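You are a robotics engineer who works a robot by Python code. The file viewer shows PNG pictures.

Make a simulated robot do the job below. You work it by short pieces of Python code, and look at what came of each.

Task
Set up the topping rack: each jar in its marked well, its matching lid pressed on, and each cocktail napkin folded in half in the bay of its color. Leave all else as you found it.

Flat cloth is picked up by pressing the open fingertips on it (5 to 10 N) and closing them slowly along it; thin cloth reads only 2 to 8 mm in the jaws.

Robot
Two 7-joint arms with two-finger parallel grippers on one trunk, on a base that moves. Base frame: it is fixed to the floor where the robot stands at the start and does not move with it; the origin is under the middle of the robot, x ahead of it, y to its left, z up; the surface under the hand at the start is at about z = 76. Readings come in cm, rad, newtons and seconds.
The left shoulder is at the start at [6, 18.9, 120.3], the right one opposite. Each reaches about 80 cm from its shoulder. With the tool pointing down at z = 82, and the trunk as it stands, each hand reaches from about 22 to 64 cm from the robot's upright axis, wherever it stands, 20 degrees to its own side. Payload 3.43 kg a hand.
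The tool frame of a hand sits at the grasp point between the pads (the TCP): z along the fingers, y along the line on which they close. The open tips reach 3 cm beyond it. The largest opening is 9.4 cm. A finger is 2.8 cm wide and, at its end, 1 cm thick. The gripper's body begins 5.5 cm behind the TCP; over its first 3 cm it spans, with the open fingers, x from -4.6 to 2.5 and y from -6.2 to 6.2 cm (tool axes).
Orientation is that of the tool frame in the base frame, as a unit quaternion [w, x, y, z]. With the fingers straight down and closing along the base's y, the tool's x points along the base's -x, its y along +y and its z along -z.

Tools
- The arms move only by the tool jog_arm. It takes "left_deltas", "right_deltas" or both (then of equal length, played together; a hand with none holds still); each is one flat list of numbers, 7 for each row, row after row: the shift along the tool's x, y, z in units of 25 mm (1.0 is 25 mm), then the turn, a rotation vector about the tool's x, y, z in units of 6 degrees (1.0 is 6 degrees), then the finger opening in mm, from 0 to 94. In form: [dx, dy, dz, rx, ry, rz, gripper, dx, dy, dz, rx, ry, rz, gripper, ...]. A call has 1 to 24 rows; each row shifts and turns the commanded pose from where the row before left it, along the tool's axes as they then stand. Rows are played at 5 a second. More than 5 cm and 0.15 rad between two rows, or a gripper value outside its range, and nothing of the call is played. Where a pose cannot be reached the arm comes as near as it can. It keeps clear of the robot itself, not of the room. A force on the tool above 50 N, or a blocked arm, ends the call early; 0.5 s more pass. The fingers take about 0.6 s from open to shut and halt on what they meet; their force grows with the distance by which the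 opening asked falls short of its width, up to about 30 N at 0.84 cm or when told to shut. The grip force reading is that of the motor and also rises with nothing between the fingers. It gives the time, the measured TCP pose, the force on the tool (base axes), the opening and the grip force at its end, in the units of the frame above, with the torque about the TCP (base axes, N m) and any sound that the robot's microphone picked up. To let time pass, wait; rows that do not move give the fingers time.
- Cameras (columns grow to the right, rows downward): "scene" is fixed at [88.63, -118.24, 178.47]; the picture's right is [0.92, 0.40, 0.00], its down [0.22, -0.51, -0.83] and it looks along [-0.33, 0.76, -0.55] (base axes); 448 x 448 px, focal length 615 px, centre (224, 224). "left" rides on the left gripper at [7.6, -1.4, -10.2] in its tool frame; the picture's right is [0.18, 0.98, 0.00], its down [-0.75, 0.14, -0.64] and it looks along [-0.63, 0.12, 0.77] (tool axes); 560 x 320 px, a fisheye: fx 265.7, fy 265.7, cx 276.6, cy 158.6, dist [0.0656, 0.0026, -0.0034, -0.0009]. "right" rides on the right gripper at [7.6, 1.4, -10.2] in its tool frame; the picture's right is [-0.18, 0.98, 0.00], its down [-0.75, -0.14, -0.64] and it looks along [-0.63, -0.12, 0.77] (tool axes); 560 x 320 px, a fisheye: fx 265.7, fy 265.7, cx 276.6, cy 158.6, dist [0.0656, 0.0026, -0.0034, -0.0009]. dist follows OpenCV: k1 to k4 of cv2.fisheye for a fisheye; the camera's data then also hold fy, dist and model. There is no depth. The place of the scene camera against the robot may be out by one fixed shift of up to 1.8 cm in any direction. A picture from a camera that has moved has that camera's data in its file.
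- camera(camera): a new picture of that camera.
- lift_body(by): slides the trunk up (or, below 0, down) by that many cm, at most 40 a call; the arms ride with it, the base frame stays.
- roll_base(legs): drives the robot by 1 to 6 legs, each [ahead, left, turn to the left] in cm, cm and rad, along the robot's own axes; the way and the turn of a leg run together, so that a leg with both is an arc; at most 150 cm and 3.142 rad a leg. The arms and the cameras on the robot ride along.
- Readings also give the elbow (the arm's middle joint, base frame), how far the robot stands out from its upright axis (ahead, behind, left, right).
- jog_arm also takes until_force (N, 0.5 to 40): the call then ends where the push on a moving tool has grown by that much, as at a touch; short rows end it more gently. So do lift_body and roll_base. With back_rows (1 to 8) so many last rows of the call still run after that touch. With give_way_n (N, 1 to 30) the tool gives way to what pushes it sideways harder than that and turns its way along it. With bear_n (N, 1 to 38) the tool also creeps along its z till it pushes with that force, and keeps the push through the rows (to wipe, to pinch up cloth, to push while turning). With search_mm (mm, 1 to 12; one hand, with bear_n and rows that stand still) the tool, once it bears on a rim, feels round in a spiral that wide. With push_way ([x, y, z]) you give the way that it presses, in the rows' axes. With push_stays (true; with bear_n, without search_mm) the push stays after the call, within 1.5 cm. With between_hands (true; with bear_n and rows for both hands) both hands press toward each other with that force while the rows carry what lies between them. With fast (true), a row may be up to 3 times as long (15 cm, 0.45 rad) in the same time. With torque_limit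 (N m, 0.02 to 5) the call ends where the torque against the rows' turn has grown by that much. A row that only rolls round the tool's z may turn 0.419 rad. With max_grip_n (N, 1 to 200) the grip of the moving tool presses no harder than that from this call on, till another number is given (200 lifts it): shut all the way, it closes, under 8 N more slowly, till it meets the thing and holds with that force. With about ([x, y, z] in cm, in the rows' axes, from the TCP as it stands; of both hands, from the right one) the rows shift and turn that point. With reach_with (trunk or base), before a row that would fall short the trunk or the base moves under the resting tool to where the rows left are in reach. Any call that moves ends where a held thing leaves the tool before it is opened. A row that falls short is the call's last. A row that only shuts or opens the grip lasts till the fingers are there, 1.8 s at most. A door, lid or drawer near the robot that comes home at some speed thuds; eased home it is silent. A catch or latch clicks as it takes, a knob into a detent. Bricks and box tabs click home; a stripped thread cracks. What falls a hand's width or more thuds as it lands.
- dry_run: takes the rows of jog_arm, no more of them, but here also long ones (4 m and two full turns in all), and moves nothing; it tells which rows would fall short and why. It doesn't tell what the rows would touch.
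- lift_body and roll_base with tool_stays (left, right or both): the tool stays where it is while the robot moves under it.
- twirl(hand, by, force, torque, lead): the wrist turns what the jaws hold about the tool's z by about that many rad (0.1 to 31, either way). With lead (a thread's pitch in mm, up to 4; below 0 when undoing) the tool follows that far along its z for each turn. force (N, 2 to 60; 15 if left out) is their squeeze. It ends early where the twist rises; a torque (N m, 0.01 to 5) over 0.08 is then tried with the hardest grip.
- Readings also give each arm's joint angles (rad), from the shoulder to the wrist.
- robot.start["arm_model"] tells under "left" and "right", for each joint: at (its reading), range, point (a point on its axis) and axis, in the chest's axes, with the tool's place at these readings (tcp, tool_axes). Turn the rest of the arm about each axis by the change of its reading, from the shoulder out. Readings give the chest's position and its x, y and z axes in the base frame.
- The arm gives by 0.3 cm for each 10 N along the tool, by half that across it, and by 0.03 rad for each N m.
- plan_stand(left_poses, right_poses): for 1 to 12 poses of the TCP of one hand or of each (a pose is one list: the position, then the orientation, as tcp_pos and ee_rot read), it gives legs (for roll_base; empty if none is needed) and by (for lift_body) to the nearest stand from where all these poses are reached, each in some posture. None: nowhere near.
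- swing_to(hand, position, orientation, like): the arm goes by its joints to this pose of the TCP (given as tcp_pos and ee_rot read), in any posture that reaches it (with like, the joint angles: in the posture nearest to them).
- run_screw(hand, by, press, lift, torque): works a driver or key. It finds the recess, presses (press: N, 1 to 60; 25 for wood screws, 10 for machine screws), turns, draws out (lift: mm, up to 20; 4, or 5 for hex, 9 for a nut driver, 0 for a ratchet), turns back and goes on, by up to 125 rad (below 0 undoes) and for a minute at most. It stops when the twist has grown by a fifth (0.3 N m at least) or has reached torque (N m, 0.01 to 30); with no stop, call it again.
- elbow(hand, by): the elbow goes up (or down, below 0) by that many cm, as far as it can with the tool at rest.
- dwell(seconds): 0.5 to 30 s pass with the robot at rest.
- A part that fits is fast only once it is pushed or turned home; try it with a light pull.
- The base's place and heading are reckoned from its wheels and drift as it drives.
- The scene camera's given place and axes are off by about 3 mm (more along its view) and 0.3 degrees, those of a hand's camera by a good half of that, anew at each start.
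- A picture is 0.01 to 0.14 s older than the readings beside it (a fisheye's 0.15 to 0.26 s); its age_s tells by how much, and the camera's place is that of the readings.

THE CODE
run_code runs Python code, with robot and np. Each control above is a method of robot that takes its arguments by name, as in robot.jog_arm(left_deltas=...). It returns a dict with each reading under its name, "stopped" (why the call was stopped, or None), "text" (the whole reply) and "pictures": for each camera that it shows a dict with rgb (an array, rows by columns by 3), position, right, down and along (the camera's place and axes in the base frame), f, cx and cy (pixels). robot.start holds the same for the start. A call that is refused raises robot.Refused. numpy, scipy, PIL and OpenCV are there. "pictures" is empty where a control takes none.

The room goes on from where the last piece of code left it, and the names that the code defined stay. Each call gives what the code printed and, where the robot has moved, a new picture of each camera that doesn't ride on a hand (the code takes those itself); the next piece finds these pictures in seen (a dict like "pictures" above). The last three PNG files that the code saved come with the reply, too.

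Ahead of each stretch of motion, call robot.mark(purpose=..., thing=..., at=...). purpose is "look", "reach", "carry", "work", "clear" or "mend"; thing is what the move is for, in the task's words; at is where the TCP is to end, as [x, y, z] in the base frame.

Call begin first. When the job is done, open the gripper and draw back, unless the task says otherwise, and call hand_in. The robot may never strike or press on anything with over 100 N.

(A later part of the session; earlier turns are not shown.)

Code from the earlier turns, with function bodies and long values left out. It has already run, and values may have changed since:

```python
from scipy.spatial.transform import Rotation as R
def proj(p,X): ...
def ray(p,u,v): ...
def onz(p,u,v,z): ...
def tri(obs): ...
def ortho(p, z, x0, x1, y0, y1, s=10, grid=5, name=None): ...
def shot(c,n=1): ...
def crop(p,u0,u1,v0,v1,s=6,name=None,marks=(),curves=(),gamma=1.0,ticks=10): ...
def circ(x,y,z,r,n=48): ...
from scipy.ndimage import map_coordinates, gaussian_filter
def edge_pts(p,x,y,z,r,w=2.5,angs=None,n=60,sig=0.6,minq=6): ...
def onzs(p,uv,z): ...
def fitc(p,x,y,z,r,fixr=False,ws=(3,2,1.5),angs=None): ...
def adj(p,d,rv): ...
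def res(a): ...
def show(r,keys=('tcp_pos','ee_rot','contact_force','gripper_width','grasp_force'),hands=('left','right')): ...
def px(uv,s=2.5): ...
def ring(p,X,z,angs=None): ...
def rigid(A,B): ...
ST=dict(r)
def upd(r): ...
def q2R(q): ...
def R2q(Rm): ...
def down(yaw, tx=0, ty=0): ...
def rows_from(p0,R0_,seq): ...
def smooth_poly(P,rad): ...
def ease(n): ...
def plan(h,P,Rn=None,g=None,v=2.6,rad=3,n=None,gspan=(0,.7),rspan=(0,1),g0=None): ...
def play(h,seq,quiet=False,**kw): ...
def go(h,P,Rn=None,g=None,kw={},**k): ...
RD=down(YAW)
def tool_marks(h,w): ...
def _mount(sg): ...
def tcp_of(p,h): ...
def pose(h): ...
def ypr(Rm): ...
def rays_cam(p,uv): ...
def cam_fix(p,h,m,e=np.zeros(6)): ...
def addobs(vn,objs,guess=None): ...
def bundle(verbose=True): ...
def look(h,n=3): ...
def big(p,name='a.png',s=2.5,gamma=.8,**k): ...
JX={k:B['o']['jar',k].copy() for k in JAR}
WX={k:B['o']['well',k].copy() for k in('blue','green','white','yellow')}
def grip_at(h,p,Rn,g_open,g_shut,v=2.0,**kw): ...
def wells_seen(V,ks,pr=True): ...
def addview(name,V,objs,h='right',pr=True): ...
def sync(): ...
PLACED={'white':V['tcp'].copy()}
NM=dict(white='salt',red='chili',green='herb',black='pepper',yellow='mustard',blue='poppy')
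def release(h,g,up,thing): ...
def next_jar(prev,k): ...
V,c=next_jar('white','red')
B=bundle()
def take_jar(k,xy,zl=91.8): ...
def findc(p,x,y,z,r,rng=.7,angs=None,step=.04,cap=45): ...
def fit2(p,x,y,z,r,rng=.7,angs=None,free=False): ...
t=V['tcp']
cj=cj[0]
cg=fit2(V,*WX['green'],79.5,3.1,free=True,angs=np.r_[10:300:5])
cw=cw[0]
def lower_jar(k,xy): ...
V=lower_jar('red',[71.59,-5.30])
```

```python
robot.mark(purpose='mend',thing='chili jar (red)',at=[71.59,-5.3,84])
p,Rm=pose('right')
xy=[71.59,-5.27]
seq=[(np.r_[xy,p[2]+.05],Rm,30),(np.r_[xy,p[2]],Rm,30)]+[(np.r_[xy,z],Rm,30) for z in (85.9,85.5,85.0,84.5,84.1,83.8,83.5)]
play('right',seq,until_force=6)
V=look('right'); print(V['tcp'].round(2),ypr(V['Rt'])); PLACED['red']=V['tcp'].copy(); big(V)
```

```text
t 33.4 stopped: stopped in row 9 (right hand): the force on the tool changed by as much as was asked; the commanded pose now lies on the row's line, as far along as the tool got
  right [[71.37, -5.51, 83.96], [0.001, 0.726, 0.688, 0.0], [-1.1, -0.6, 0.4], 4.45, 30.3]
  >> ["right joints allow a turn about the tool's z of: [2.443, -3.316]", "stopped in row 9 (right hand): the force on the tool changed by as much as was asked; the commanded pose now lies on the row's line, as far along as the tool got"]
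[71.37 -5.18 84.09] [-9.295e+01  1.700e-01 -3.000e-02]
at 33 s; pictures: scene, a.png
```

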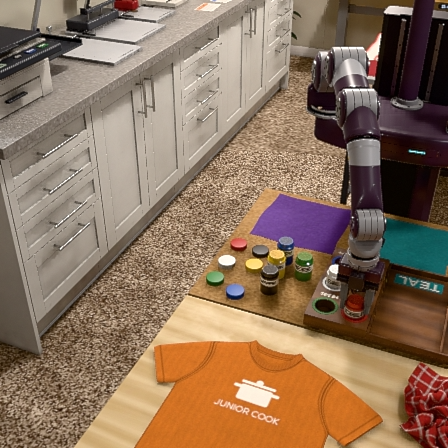

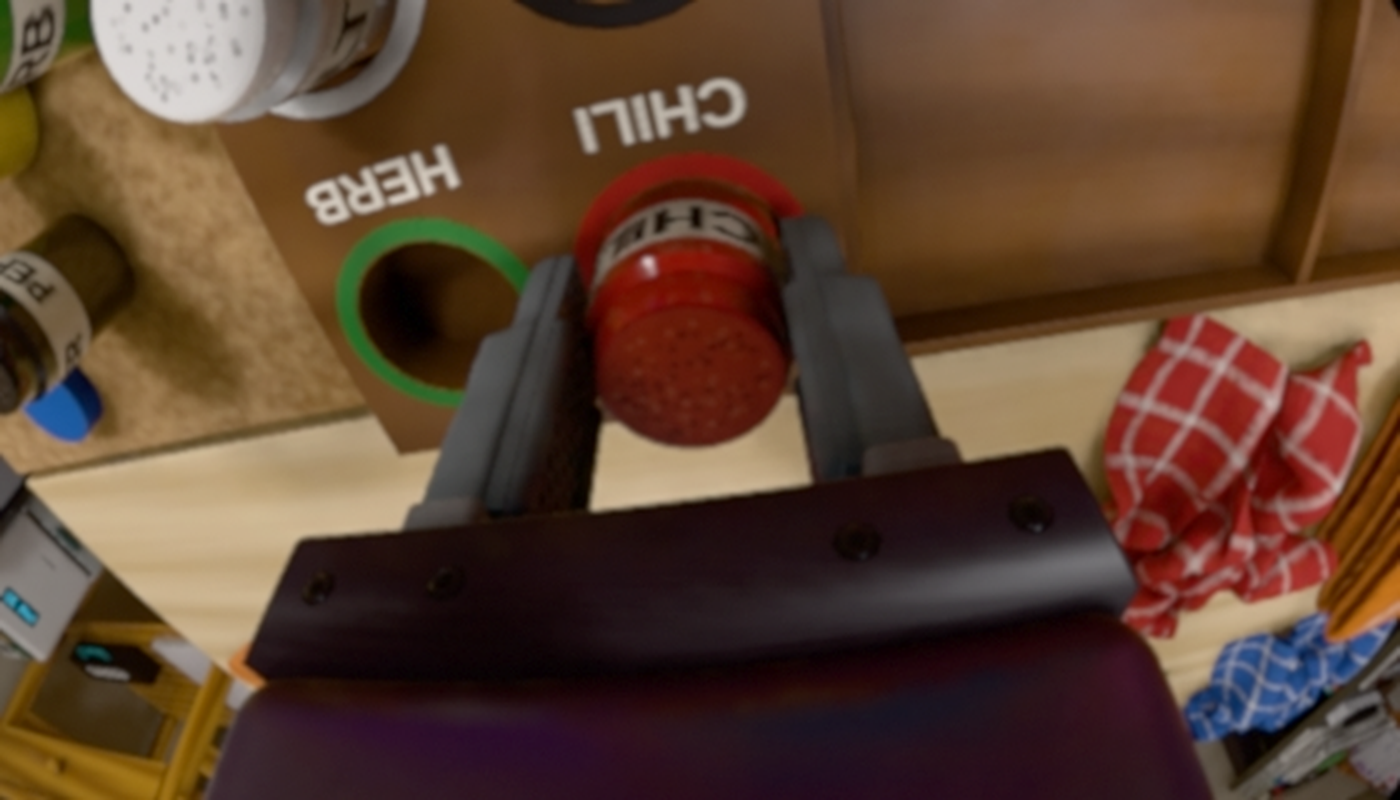

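```python
print(fit2(V,*WX['green'],79.4,3.1,free=True,angs=np.r_[40:300:5]))
LOOKS=[V]
_look=look
def look(h,n=3):
    q=_look(h,n); LOOKS.append(q); return q
ZW=79.4; ZJ=82.8
def next_jar(prev,k,zl=89.8):
    release('right',55,4.5,f'{NM[prev]} jar ({prev})')
    p,_=pose('right'); robot.mark(purpose='reach',thing=f'{NM[k]} jar ({k})',at=[*JX[k],82.9])
    go('right',[[p[0],p[1],zl],[*JX[k],zl],[*JX[k],87.0]],RD,55,rad=2.2)
    V=look('right'); print(V['tcp'].round(2),ypr(V['Rt']))
    c=fit2(V,*JX[k],ZJ,1.87,rng=.5,free=True); print('jar',JX[k].round(2),c)
    crop(V,100,460,0,220,4,'b.png',curves=[circ(*c[0])]+[circ(*WX[j],ZW,3.11) for j in WX],gamma=.8)
    return V,c[0]
V,c=next_jar('red','green')
```

```text
(array([64.28454618, -5.3713326 , 79.4       ,  3.10286904]), 0.015, 46)
t 37.2 stopped: None
  right [[55.62, 7.61, 87.07], [-0.003, 0.725, 0.689, 0.0], [-0.5, 0.3, -0.1], 5.48, 0.1]
  >> ["right joints allow a turn about the tool's z of: [2.793, -3.142]"]
[55.72  7.78 87.07] [-92.84  -0.16   0.1 ]
jar [55.64  7.96] (array([55.78668629,  8.04018368, 82.8       ,  1.824659  ]), 0.018, 38)
at 37 s; pictures: scene, b.png
```

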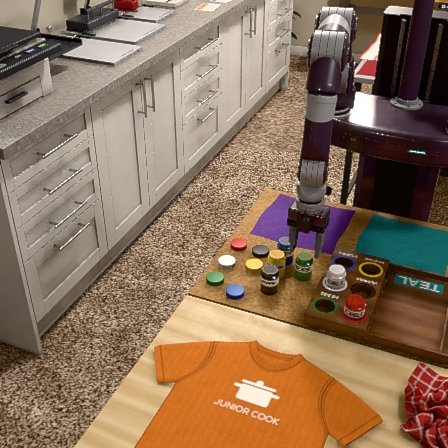

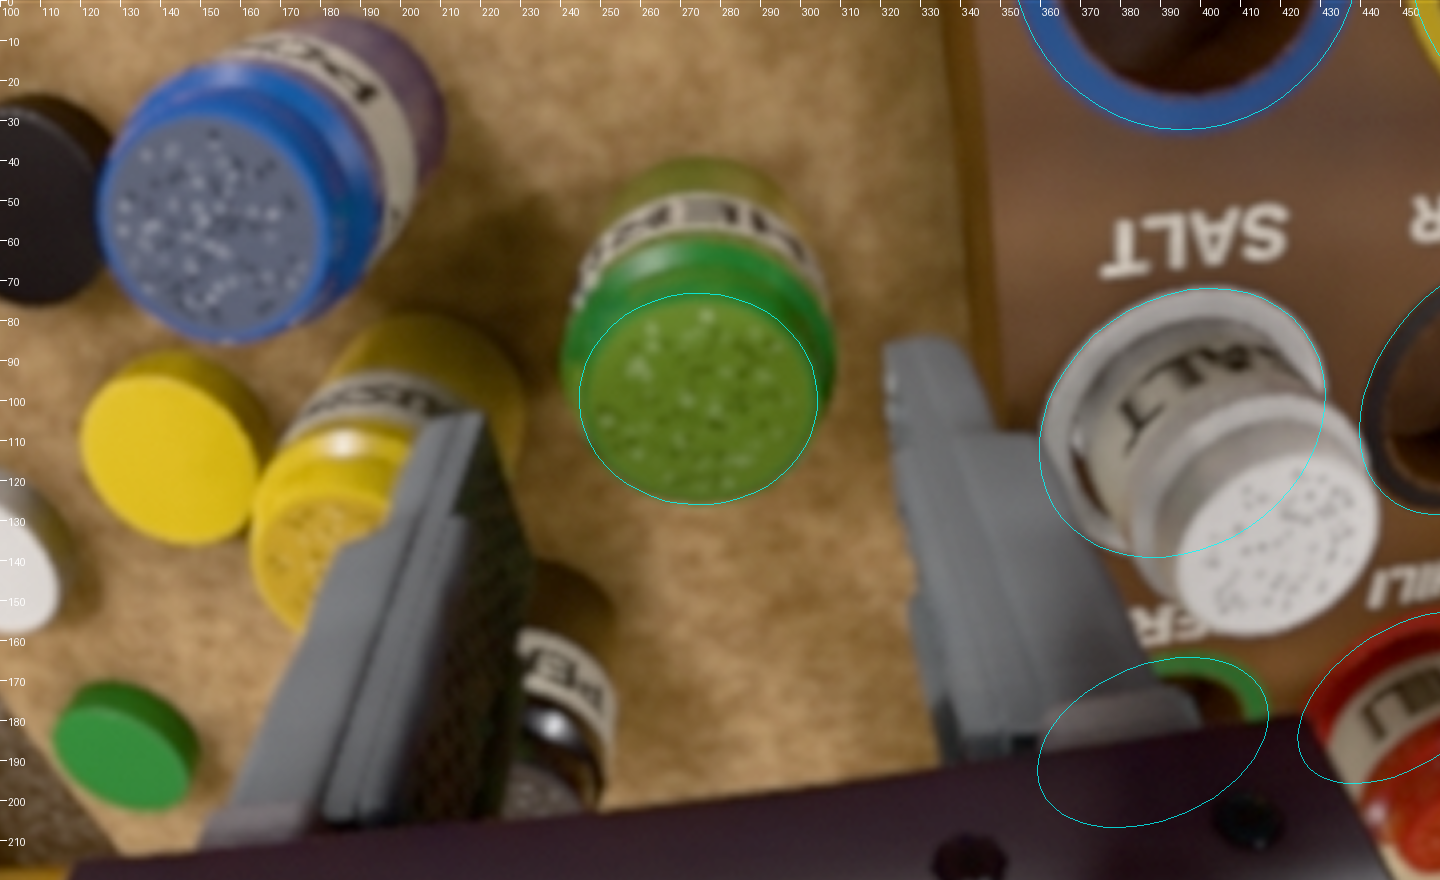

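```python
def take_jar(k,xy,zl=91.8,via=None):
    grip_at('right',[*xy,82.9],RD,55,30)
    V=look('right',2); t=V['tcp']; c=fit2(V,t[0],t[1],t[2]-.1,1.86,rng=.6); off=c[0][:2]-t[:2]
    print('tcp',t.round(2),'in hand',off.round(2),c[1:])
    if not(4.2<ST['right_gripper_width']<4.8) or np.abs(off).max()>.45: big(V); raise Exception('grip odd')
    robot.mark(purpose='carry',thing=f'{NM[k]} jar ({k})',at=[*WX[k],84])
    w=WX[k]-off
    go('right',[[t[0],t[1],zl],[*w,zl],[*w,87.2]],RD,rad=2.5)
    V=look('right'); t=V['tcp']; print(t.round(2),ypr(V['Rt']))
    cj=fit2(V,*(t[:2]+off),t[2]-.1,1.86,rng=.3,free=True); 
    cw=fit2(V,*WX[k],ZW,3.11,angs=np.arange(4,178,3),rng=.5,free=True)
    foot=cj[0][:3]+V['Rt'].apply([0,0,6.9])
    print('jar',cj,'well map',WX[k].round(2),'seen',cw,'delta',(cw[0][:2]-foot[:2]).round(2))
    crop(V,190,370,20,190,7,'b.png',curves=[circ(*cj[0]),circ(*foot,2.22),circ(*cw[0]),circ(*cw[0][:3],2.35)],gamma=.7)
    return V,cw[0][:2]-foot[:2]
V,d=take_jar('green',[55.77,7.97])
```

```text
t 38.6 stopped: None
  right [[55.78, 7.98, 82.53], [-0.001, 0.722, 0.692, -0.002], [-1.1, 0.2, 1.0], 4.49, 29.4]
  >> ["right joints allow a turn about the tool's z of: [2.793, -3.142]"]
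tcp [55.82  8.04 82.7 ] in hand [-0.01 -0.38] (0.023, 57)
t 41.9 stopped: None
  right [[64.35, -5.44, 87.32], [0.003, 0.725, 0.689, 0.003], [-0.7, -0.7, -1.9], 4.49, 29.3]
  >> ["right joints allow a turn about the tool's z of: [2.618, -3.316]"]
[64.4  -5.36 87.3 ] [-9.291e+01  2.700e-01 -4.000e-02]
jar (array([64.38558012, -5.72698398, 87.19749261,  1.82962093]), 0.017, 51) well map [64.49 -5.52] seen (array([64.41967463, -5.44258993, 79.4       ,  3.09482039]), 0.01, 58) delta [0.   0.29]
at 42 s; pictures: scene, b.png
```

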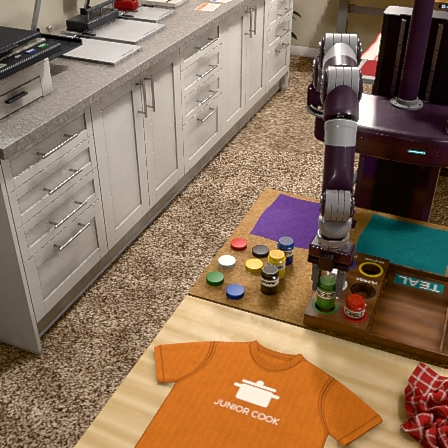

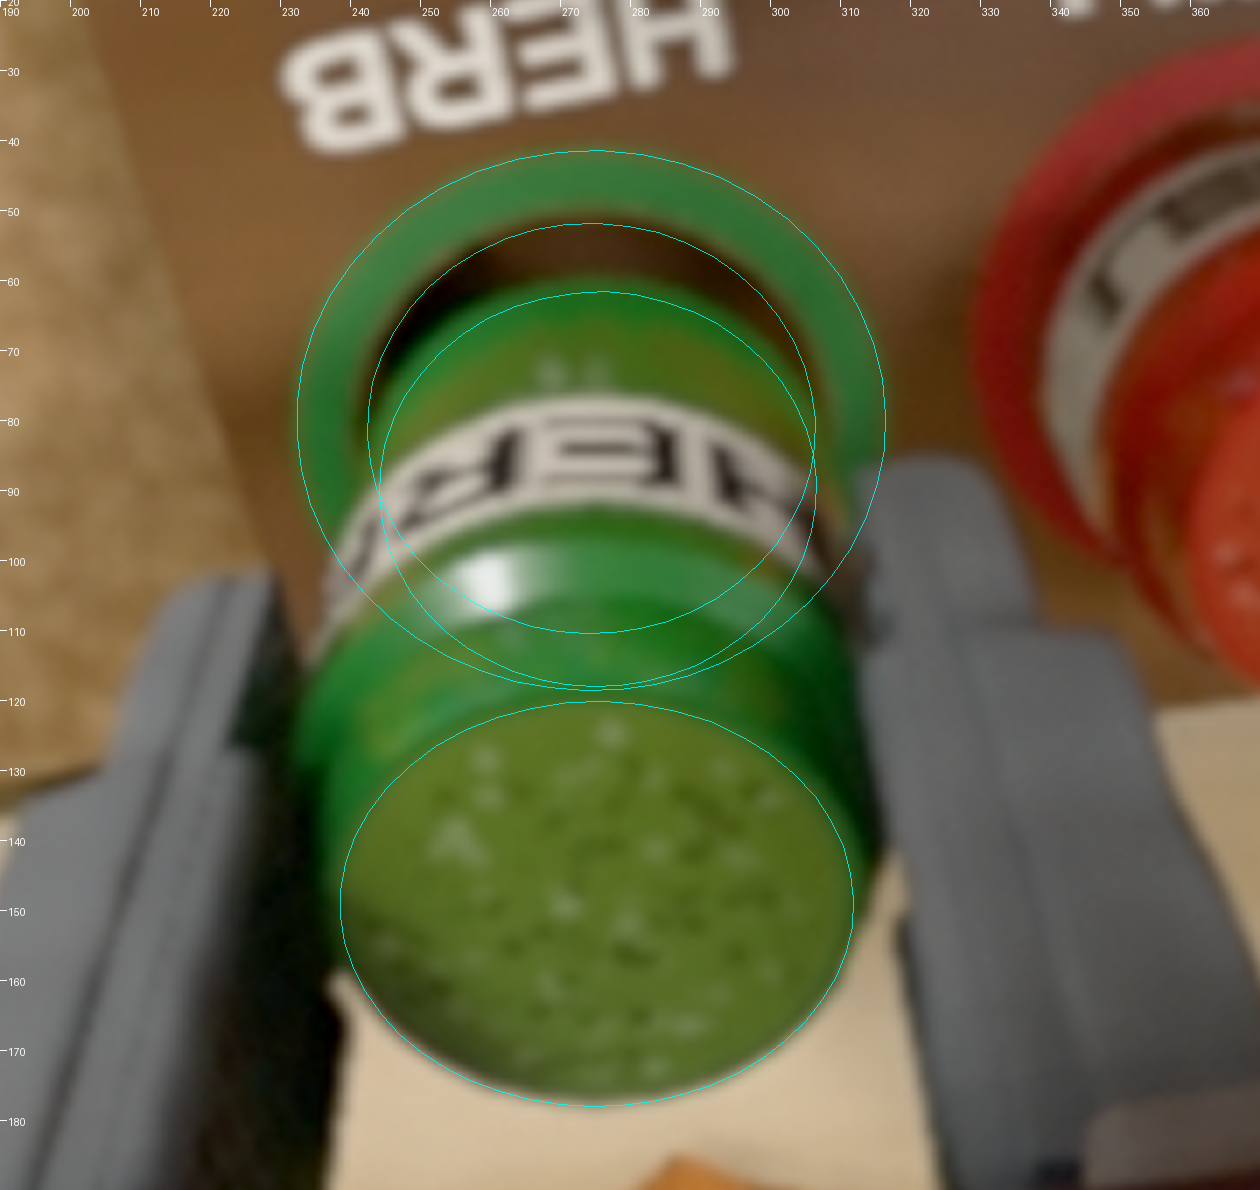

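```python
def lower_jar(k,d):
    p,Rm=pose('right'); xy=p[:2]+d
    seq=[(np.r_[xy,z],Rm,30) for z in (p[2]-.2,86.6,86.1,85.6,85.1,84.6,84.2,83.9,83.6,83.3)]
    play('right',seq,until_force=6)
    V=look('right'); print(V['tcp'].round(2),ypr(V['Rt'])); PLACED[k]=V['tcp'].copy()
    if V['tcp'][2]>84.6: big(V); raise Exception('not seated')
    return V
def near(h,Rn,f=.35):
    _,Ra=pose(h); rv=(Ra.inv()*Rn).as_rotvec()
    return Ra*R.from_rotvec(rv*f) if np.linalg.norm(rv)<.01 else Rn
_plan=plan
def plan(h,P,Rn=None,*a,**k): return _plan(h,P,None if Rn is None else near(h,Rn),*a,**k)
def grip_at(h,p,Rn,g_open,g_shut,v=2.0,**kw):
    seq=plan(h,[p],Rn,g_open,v=v,gspan=(0,.4)); a,b,_=seq[-1]; seq+=[(a,b,g_open),(a,b,g_shut)]
    return play(h,seq,**kw)
V=lower_jar('green',np.array([0.0,0.17]))
V,c=next_jar('green','black')
```

```text
t 44.5 stopped: stopped in row 10 (right hand): the force on the tool changed by as much as was asked; the commanded pose now lies on the row's line, as far along as the tool got
  right [[64.47, -5.1, 83.78], [0.002, 0.725, 0.688, 0.002], [-0.1, -0.8, 0.2], 4.49, 29.7]
  >> ["right joints allow a turn about the tool's z of: [2.618, -3.316]", "stopped in row 10 (right hand): the force on the tool changed by as much as was asked; the commanded pose now lies on the row's line, as far along as the tool got"]
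[64.43 -5.16 84.02] [-92.99   0.21  -0.14]
t 47.8 stopped: None
  right [[48.48, -0.98, 87.0], [0.001, 0.725, 0.689, 0.003], [0.6, 0.5, -0.4], 5.51, 0.0]
  >> ["right joints allow a turn about the tool's z of: [2.967, -2.967]"]
[48.52 -0.74 87.05] [-9.294e+01  1.700e-01 -3.000e-02]
jar [48.65 -1.03] (array([49.00316338, -0.4545115 , 82.8       ,  1.85476925]), 0.022, 51)
at 48 s; pictures: scene, b.png
```

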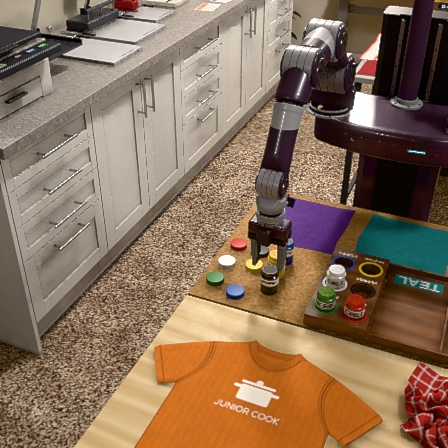

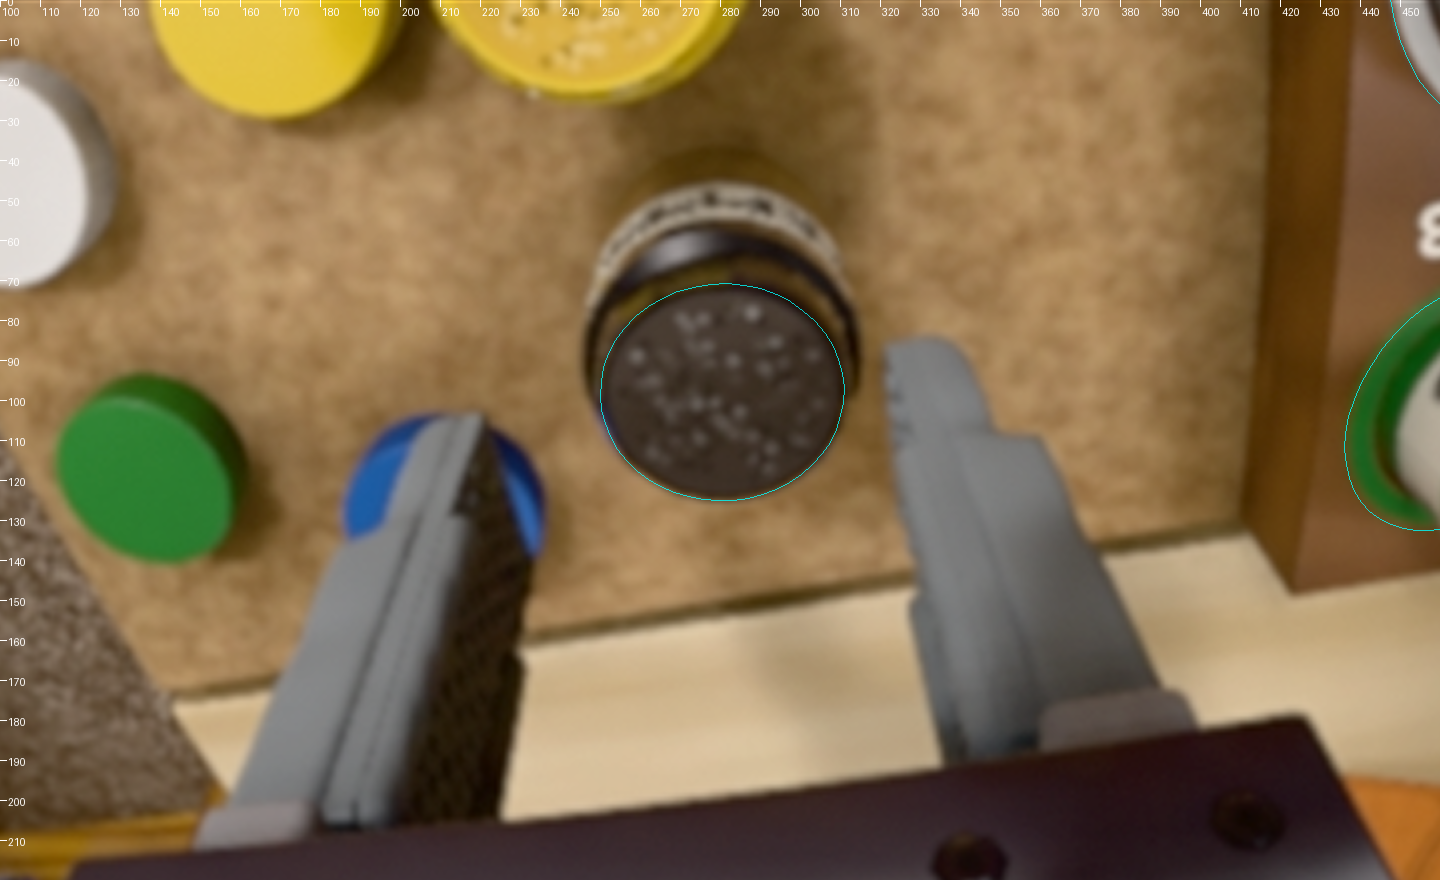

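```python
V,d=take_jar('black',[48.98,-0.68],zl=92.2)
```

```text
t 49.3 stopped: None
  right [[48.94, -1.0, 82.7], [-0.001, 0.725, 0.689, 0.002], [-0.2, 0.8, 0.7], 4.47, 30.4]
  >> ["right joints allow a turn about the tool's z of: [2.967, -2.967]"]
tcp [49.03 -0.83 82.89] in hand [-0.   -0.07] (0.037, 52)
t 53.3 stopped: None
  right [[71.69, 3.37, 86.92], [-0.001, 0.725, 0.689, 0.002], [-0.2, -0.7, -1.2], 4.47, 30.1]
  >> ["right joints allow a turn about the tool's z of: [2.443, -3.491]"]
[71.68  3.54 87.08] [-9.289e+01  9.000e-02  1.300e-01]
jar (array([71.69587449,  3.57552847, 86.98034485,  1.88834189]), 0.016, 35) well map [71.92  3.5 ] seen (array([71.75817842,  3.53843156, 79.4       ,  3.11569654]), 0.013, 58) delta [ 0.05 -0.05]
at 53 s; pictures: scene, b.png
```

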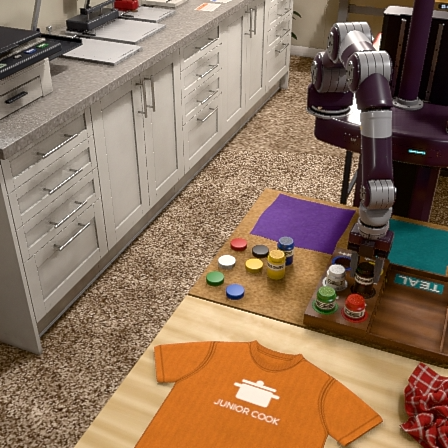

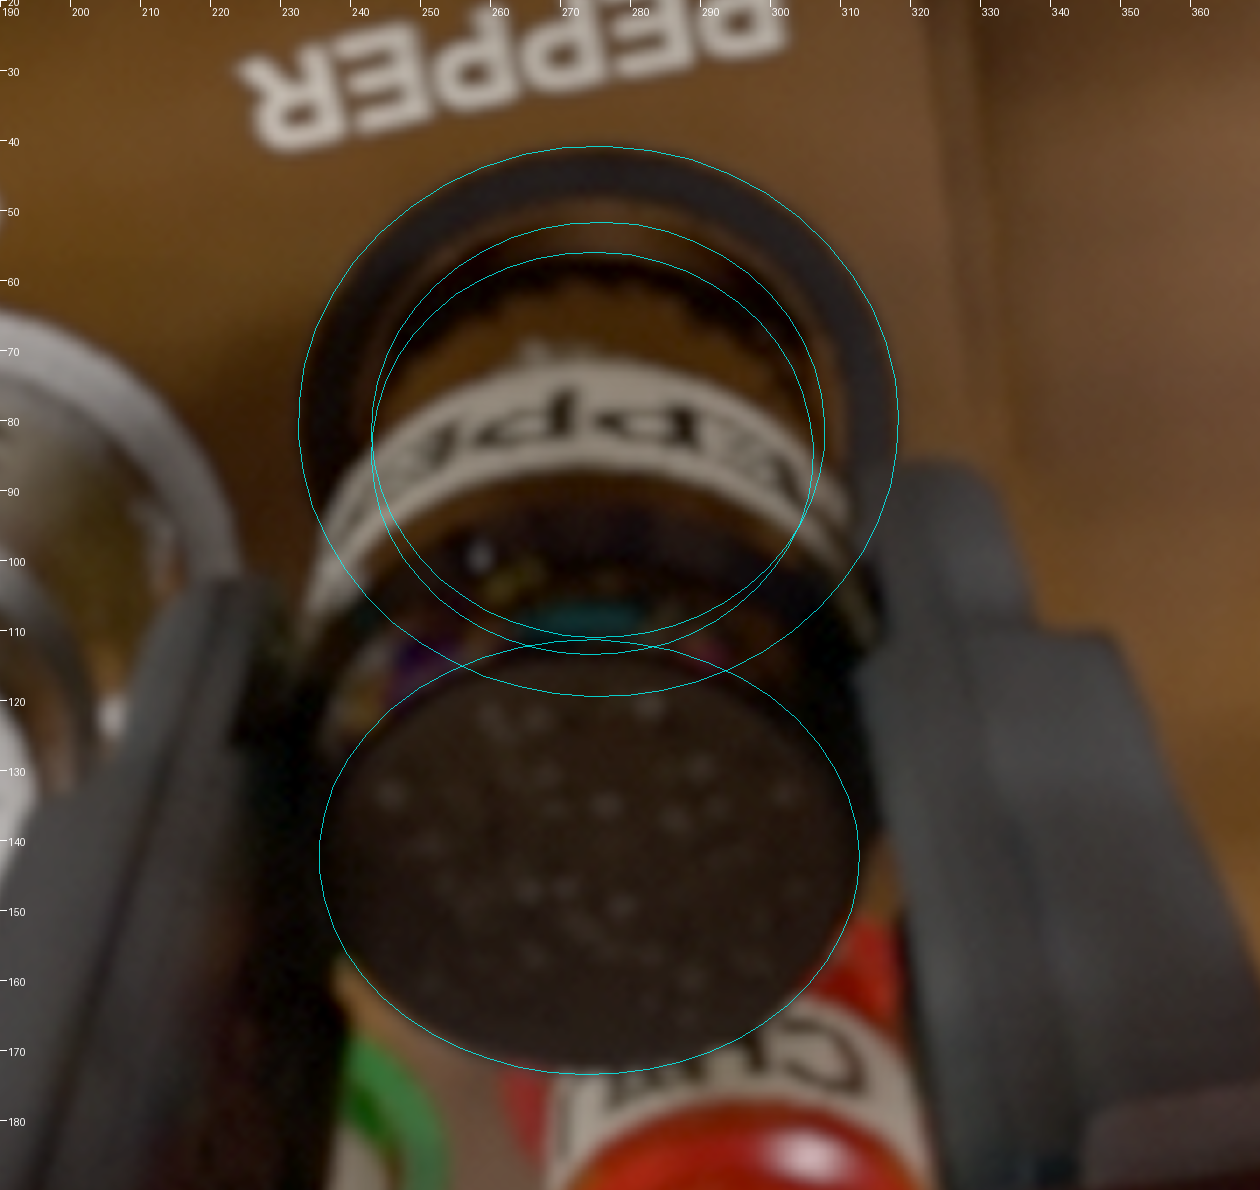

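```python
V=lower_jar('black',np.array([0.05,-0.04]))
JX['yellow']=np.array([48.7,6.3])
V,c=next_jar('black','yellow')
```

```text
t 55.7 stopped: stopped in row 9 (right hand): the force on the tool changed by as much as was asked; the commanded pose now lies on the row's line, as far along as the tool got
  right [[71.95, 3.41, 83.84], [-0.001, 0.725, 0.689, 0.001], [-0.8, 0.0, 0.1], 4.47, 29.9]
  >> ["right joints allow a turn about the tool's z of: [2.443, -3.491]", "stopped in row 9 (right hand): the force on the tool changed by as much as was asked; the commanded pose now lies on the row's line, as far along as the tool got"]
[72.1   3.54 83.92] [-9.289e+01  1.000e-02  2.000e-02]
t 59.8 stopped: None
  right [[48.53, 6.05, 86.89], [-0.001, 0.725, 0.689, 0.001], [0.2, -0.5, -0.9], 5.48, 0.0]
  >> ["right joints allow a turn about the tool's z of: [2.967, -2.967]"]
[48.48  6.17 87.02] [-9.277e+01  9.000e-02  2.500e-01]
jar [48.7  6.3] (array([48.74910224,  6.3109048 , 82.8       ,  1.8938059 ]), 0.027, 50)
at 60 s; pictures: scene, b.png
```

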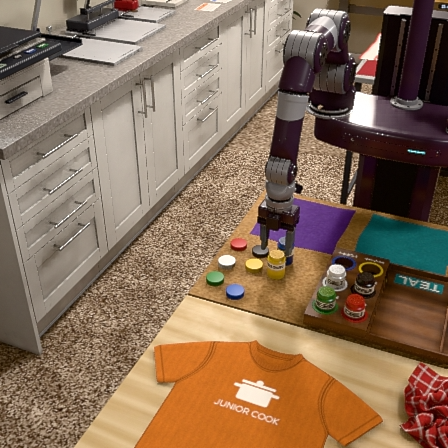

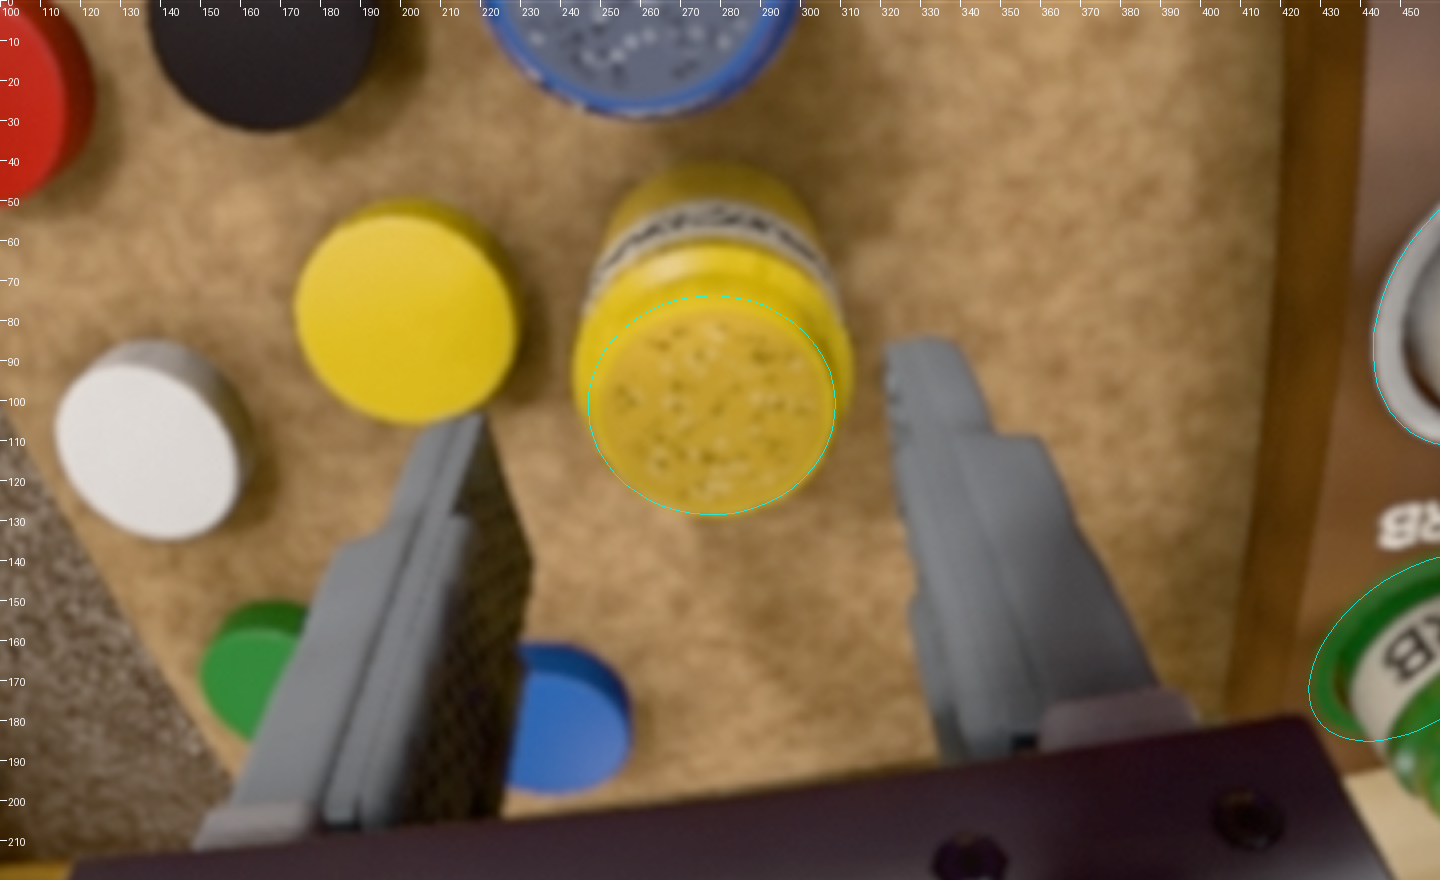

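```python
WX['yellow']=np.array([72.2,12.8]); WX['blue']=np.array([65.08,13.05])
V,d=take_jar('yellow',[48.74,6.12],zl=89.3)
```

```text
t 61.5 stopped: None
  right [[48.78, 5.85, 82.83], [-0.001, 0.725, 0.689, 0.001], [0.2, 0.3, 0.5], 4.5, 29.8]
  >> ["right joints allow a turn about the tool's z of: [2.967, -2.967]"]
tcp [48.62  6.21 82.84] in hand [ 0.04 -0.01] (0.02, 49)
t 65.2 stopped: None
  right [[72.24, 12.59, 87.23], [-0.001, 0.725, 0.689, 0.001], [0.0, -0.6, -0.9], 4.5, 30.1]
  >> ["right joints allow a turn about the tool's z of: [2.269, -3.665]"]
[72.39 12.75 87.38] [-9.289e+01  3.000e-02  1.900e-01]
jar (array([72.39742835, 12.75200838, 87.28480678,  1.90846072]), 0.024, 40) well map [72.2 12.8] seen (array([72.23163904, 12.70553535, 79.4       ,  3.16794583]), 0.009, 58) delta [-0.17 -0.07]
at 65 s; pictures: scene, b.png
```

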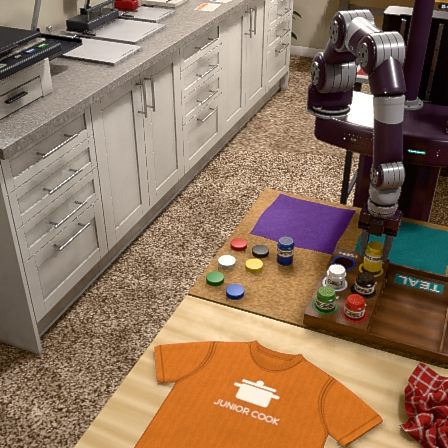

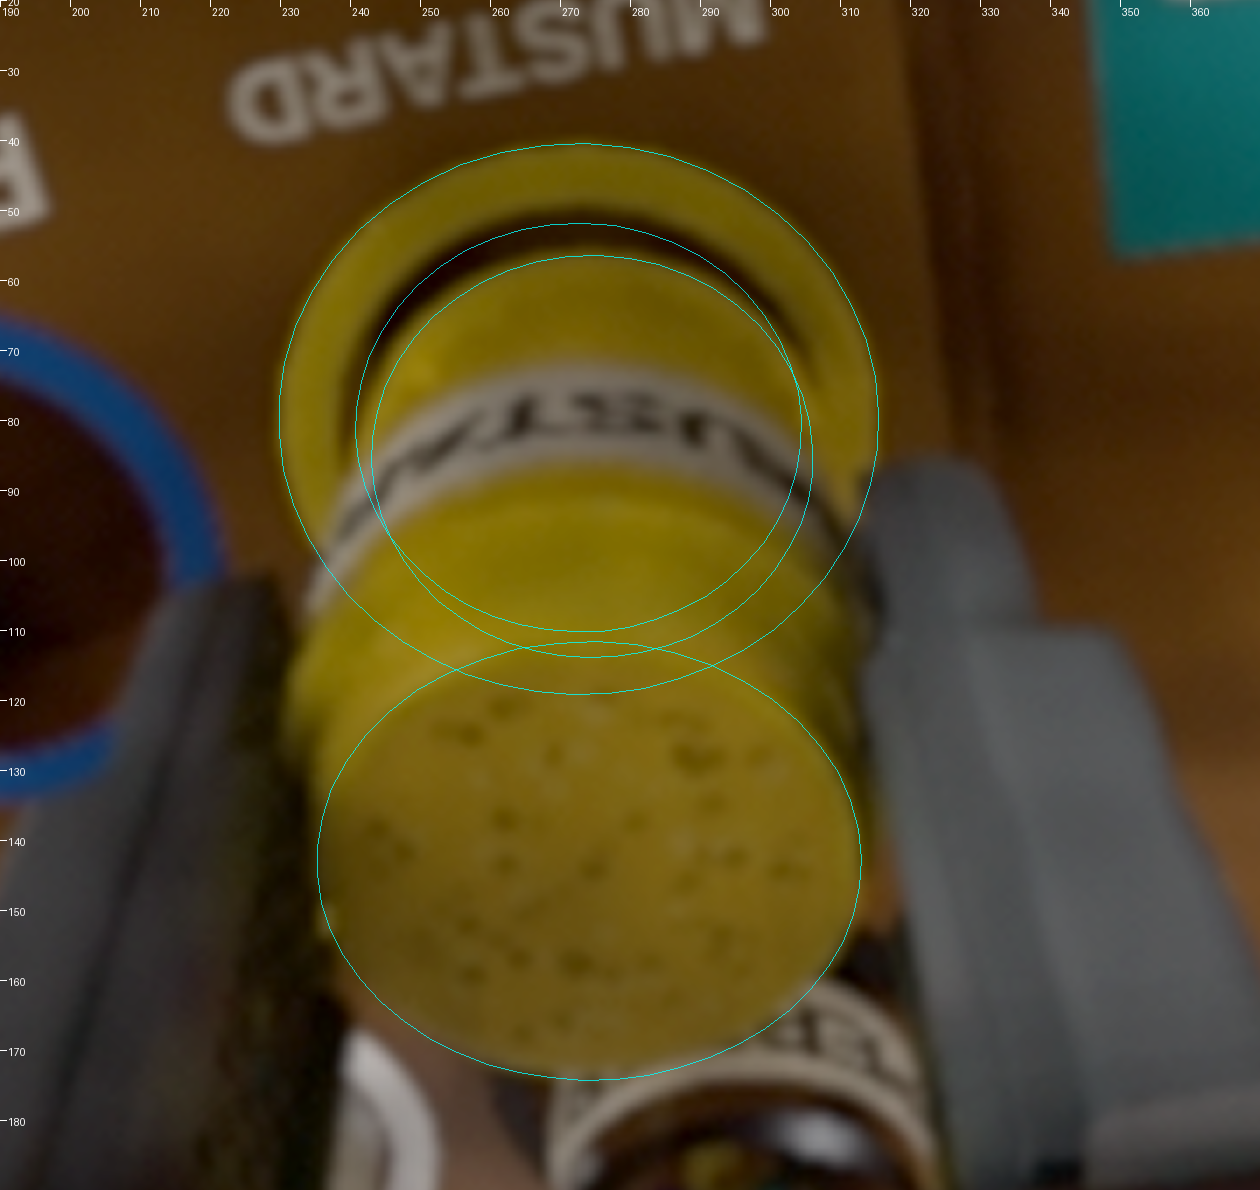

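```python
V=lower_jar('yellow',np.array([-0.16,-0.06]))
JX['blue']=np.array([49.3,12.7])
V,c=next_jar('yellow','blue',zl=89.3)
```

```text
t 67.5 stopped: stopped in row 9 (right hand): the force on the tool changed by as much as was asked; the commanded pose now lies on the row's line, as far along as the tool got
  right [[72.19, 12.55, 83.9], [0.001, 0.725, 0.689, 0.0], [1.2, 0.2, -0.4], 4.5, 30.4]
  >> ["right joints allow a turn about the tool's z of: [2.269, -3.665]", "stopped in row 9 (right hand): the force on the tool changed by as much as was asked; the commanded pose now lies on the row's line, as far along as the tool got"]
[72.27 12.61 84.21] [-9.293e+01  8.000e-02 -1.700e-01]
t 71.4 stopped: None
  right [[48.96, 12.45, 86.74], [0.001, 0.725, 0.688, 0.001], [0.3, -0.3, 0.1], 5.51, 0.0]
  >> ["right joints allow a turn about the tool's z of: [5.76, -2.967]"]
[49.14 12.69 86.9 ] [-9.297e+01  6.000e-02  2.000e-02]
jar [49.3 12.7] (array([49.2523316 , 12.81797317, 82.8       ,  1.80762314]), 0.017, 53)
at 71 s; pictures: scene, b.png
```

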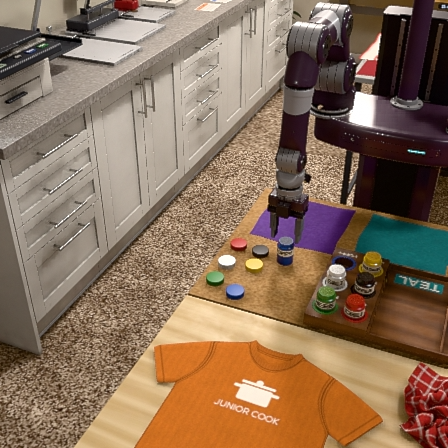

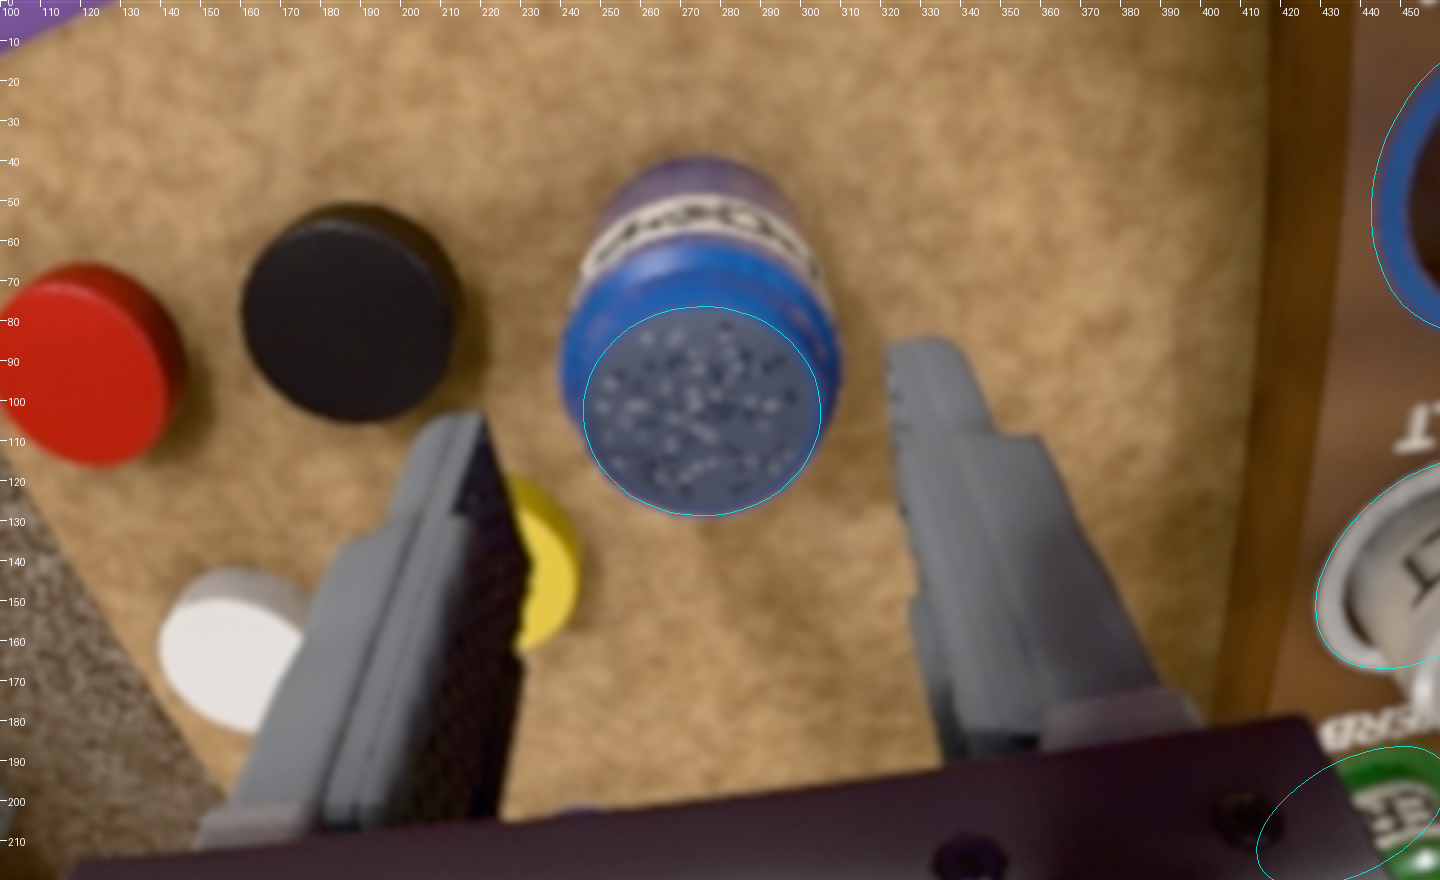

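```python
V,d=take_jar('blue',[49.25,12.63],zl=89.0)
```

```text
t 73.0 stopped: None
  right [[49.19, 12.5, 82.7], [0.001, 0.725, 0.689, 0.001], [1.0, -0.1, -0.6], 4.49, 30.2]
  >> ["right joints allow a turn about the tool's z of: [5.76, -5.76]"]
tcp [49.32 12.57 82.92] in hand [0.07 0.11] (0.023, 46)
t 75.6 stopped: None
  right [[64.95, 12.89, 87.01], [0.0, 0.725, 0.689, 0.0], [0.1, -0.1, -0.7], 4.49, 29.7]
  >> ["right joints allow a turn about the tool's z of: [2.443, -3.491]"]
[64.99 13.04 87.09] [-92.93   0.11  -0.  ]
jar (array([65.07305018, 13.17297979, 86.98721494,  1.8461914 ]), 0.025, 44) well map [65.08 13.05] seen (array([65.17571302, 13.08640111, 79.4       ,  3.12636407]), 0.008, 58) delta [ 0.09 -0.09]
at 76 s; pictures: scene, b.png
```

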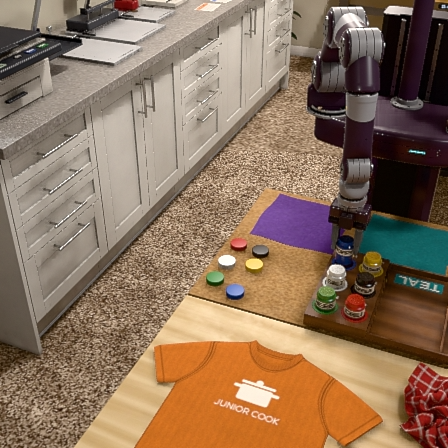

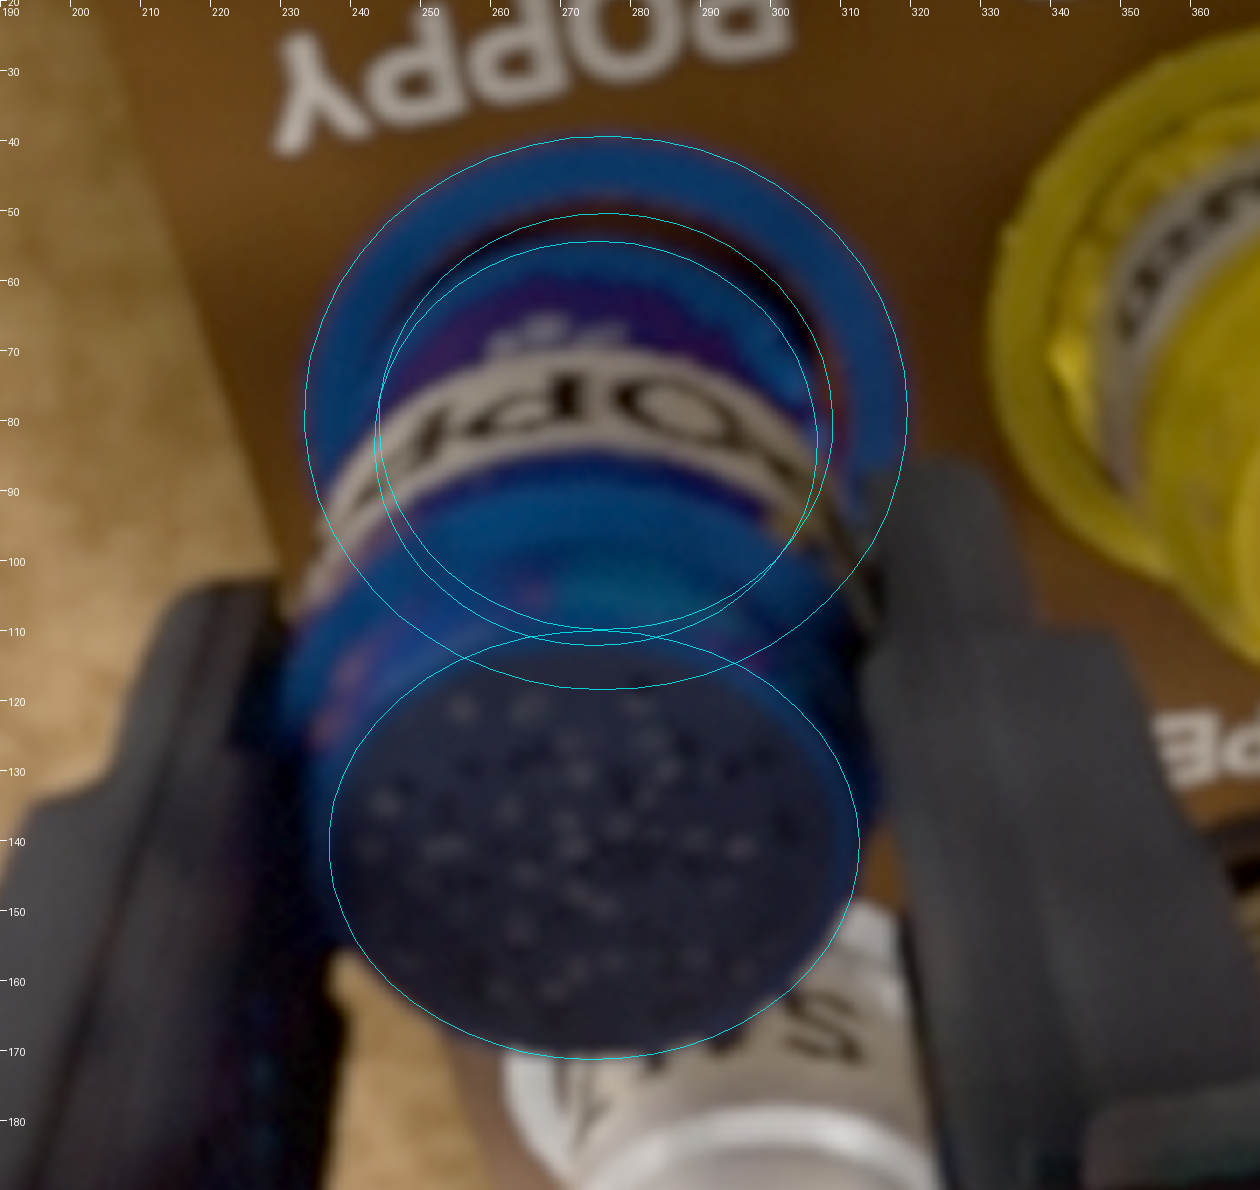

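```python
V=lower_jar('blue',np.array([0.08,-0.09]))
LX=dict(red=[35.3,14.68],black=[42.03,13.85],yellow=[42.42,7.0],white=[35.1,5.75],green=[34.85,-2.0],blue=[41.5,-5.1]); LX={k:np.array(v) for k,v in LX.items()}
ZL=77.25
def next_lid(k,prev_thing,g_rel=55,zl=89.0,xdrop=56):
    if prev_thing: release('right',g_rel,4.5,prev_thing)
    p,_=pose('right'); robot.mark(purpose='reach',thing=f'{k} lid',at=[*LX[k],79.25])
    f=(p[0]-xdrop)/(p[0]-LX[k][0]); mid=p[:2]+(LX[k]-p[:2])*f
    go('right',[[p[0],p[1],zl],[*mid,zl],[*LX[k],85.0],[*LX[k],82.0]],RD,57,rad=[2,5,2.5],v=2.9)
    V=look('right'); print(V['tcp'].round(2),ypr(V['Rt']))
    c=fit2(V,*LX[k],ZL,2.32,rng=.5,free=True); print('lid',LX[k].round(2),c)
    crop(V,100,460,0,220,4,'b.png',curves=[circ(*c[0]),circ(*c[0][:2],75.95,c[0][3])],gamma=.7)
    return V,c[0]
V,c=next_lid('black','poppy jar (blue)')
```

```text
t 78.0 stopped: stopped in row 9 (right hand): the force on the tool changed by as much as was asked; the commanded pose now lies on the row's line, as far along as the tool got
  right [[65.05, 12.75, 83.93], [0.0, 0.725, 0.688, 0.0], [-0.7, -0.1, -0.7], 4.49, 29.9]
  >> ["right joints allow a turn about the tool's z of: [2.443, -3.491]", "stopped in row 9 (right hand): the force on the tool changed by as much as was asked; the commanded pose now lies on the row's line, as far along as the tool got"]
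[65.25 12.93 84.05] [-9.286e+01  4.000e-02 -4.000e-02]
t 81.9 stopped: None
  right [[41.65, 13.92, 81.84], [0.001, 0.725, 0.689, 0.0], [-0.5, -0.5, 0.3], 5.6, 0.1]
  >> ["right joints allow a turn about the tool's z of: [6.109, -5.585]"]
[41.63 13.94 81.92] [-9.285e+01  9.000e-02 -3.000e-02]
lid [42.03 13.85] (array([41.88389349, 13.58922365, 77.25      ,  2.33590111]), 0.015, 56)
at 82 s; pictures: scene, b.png
```

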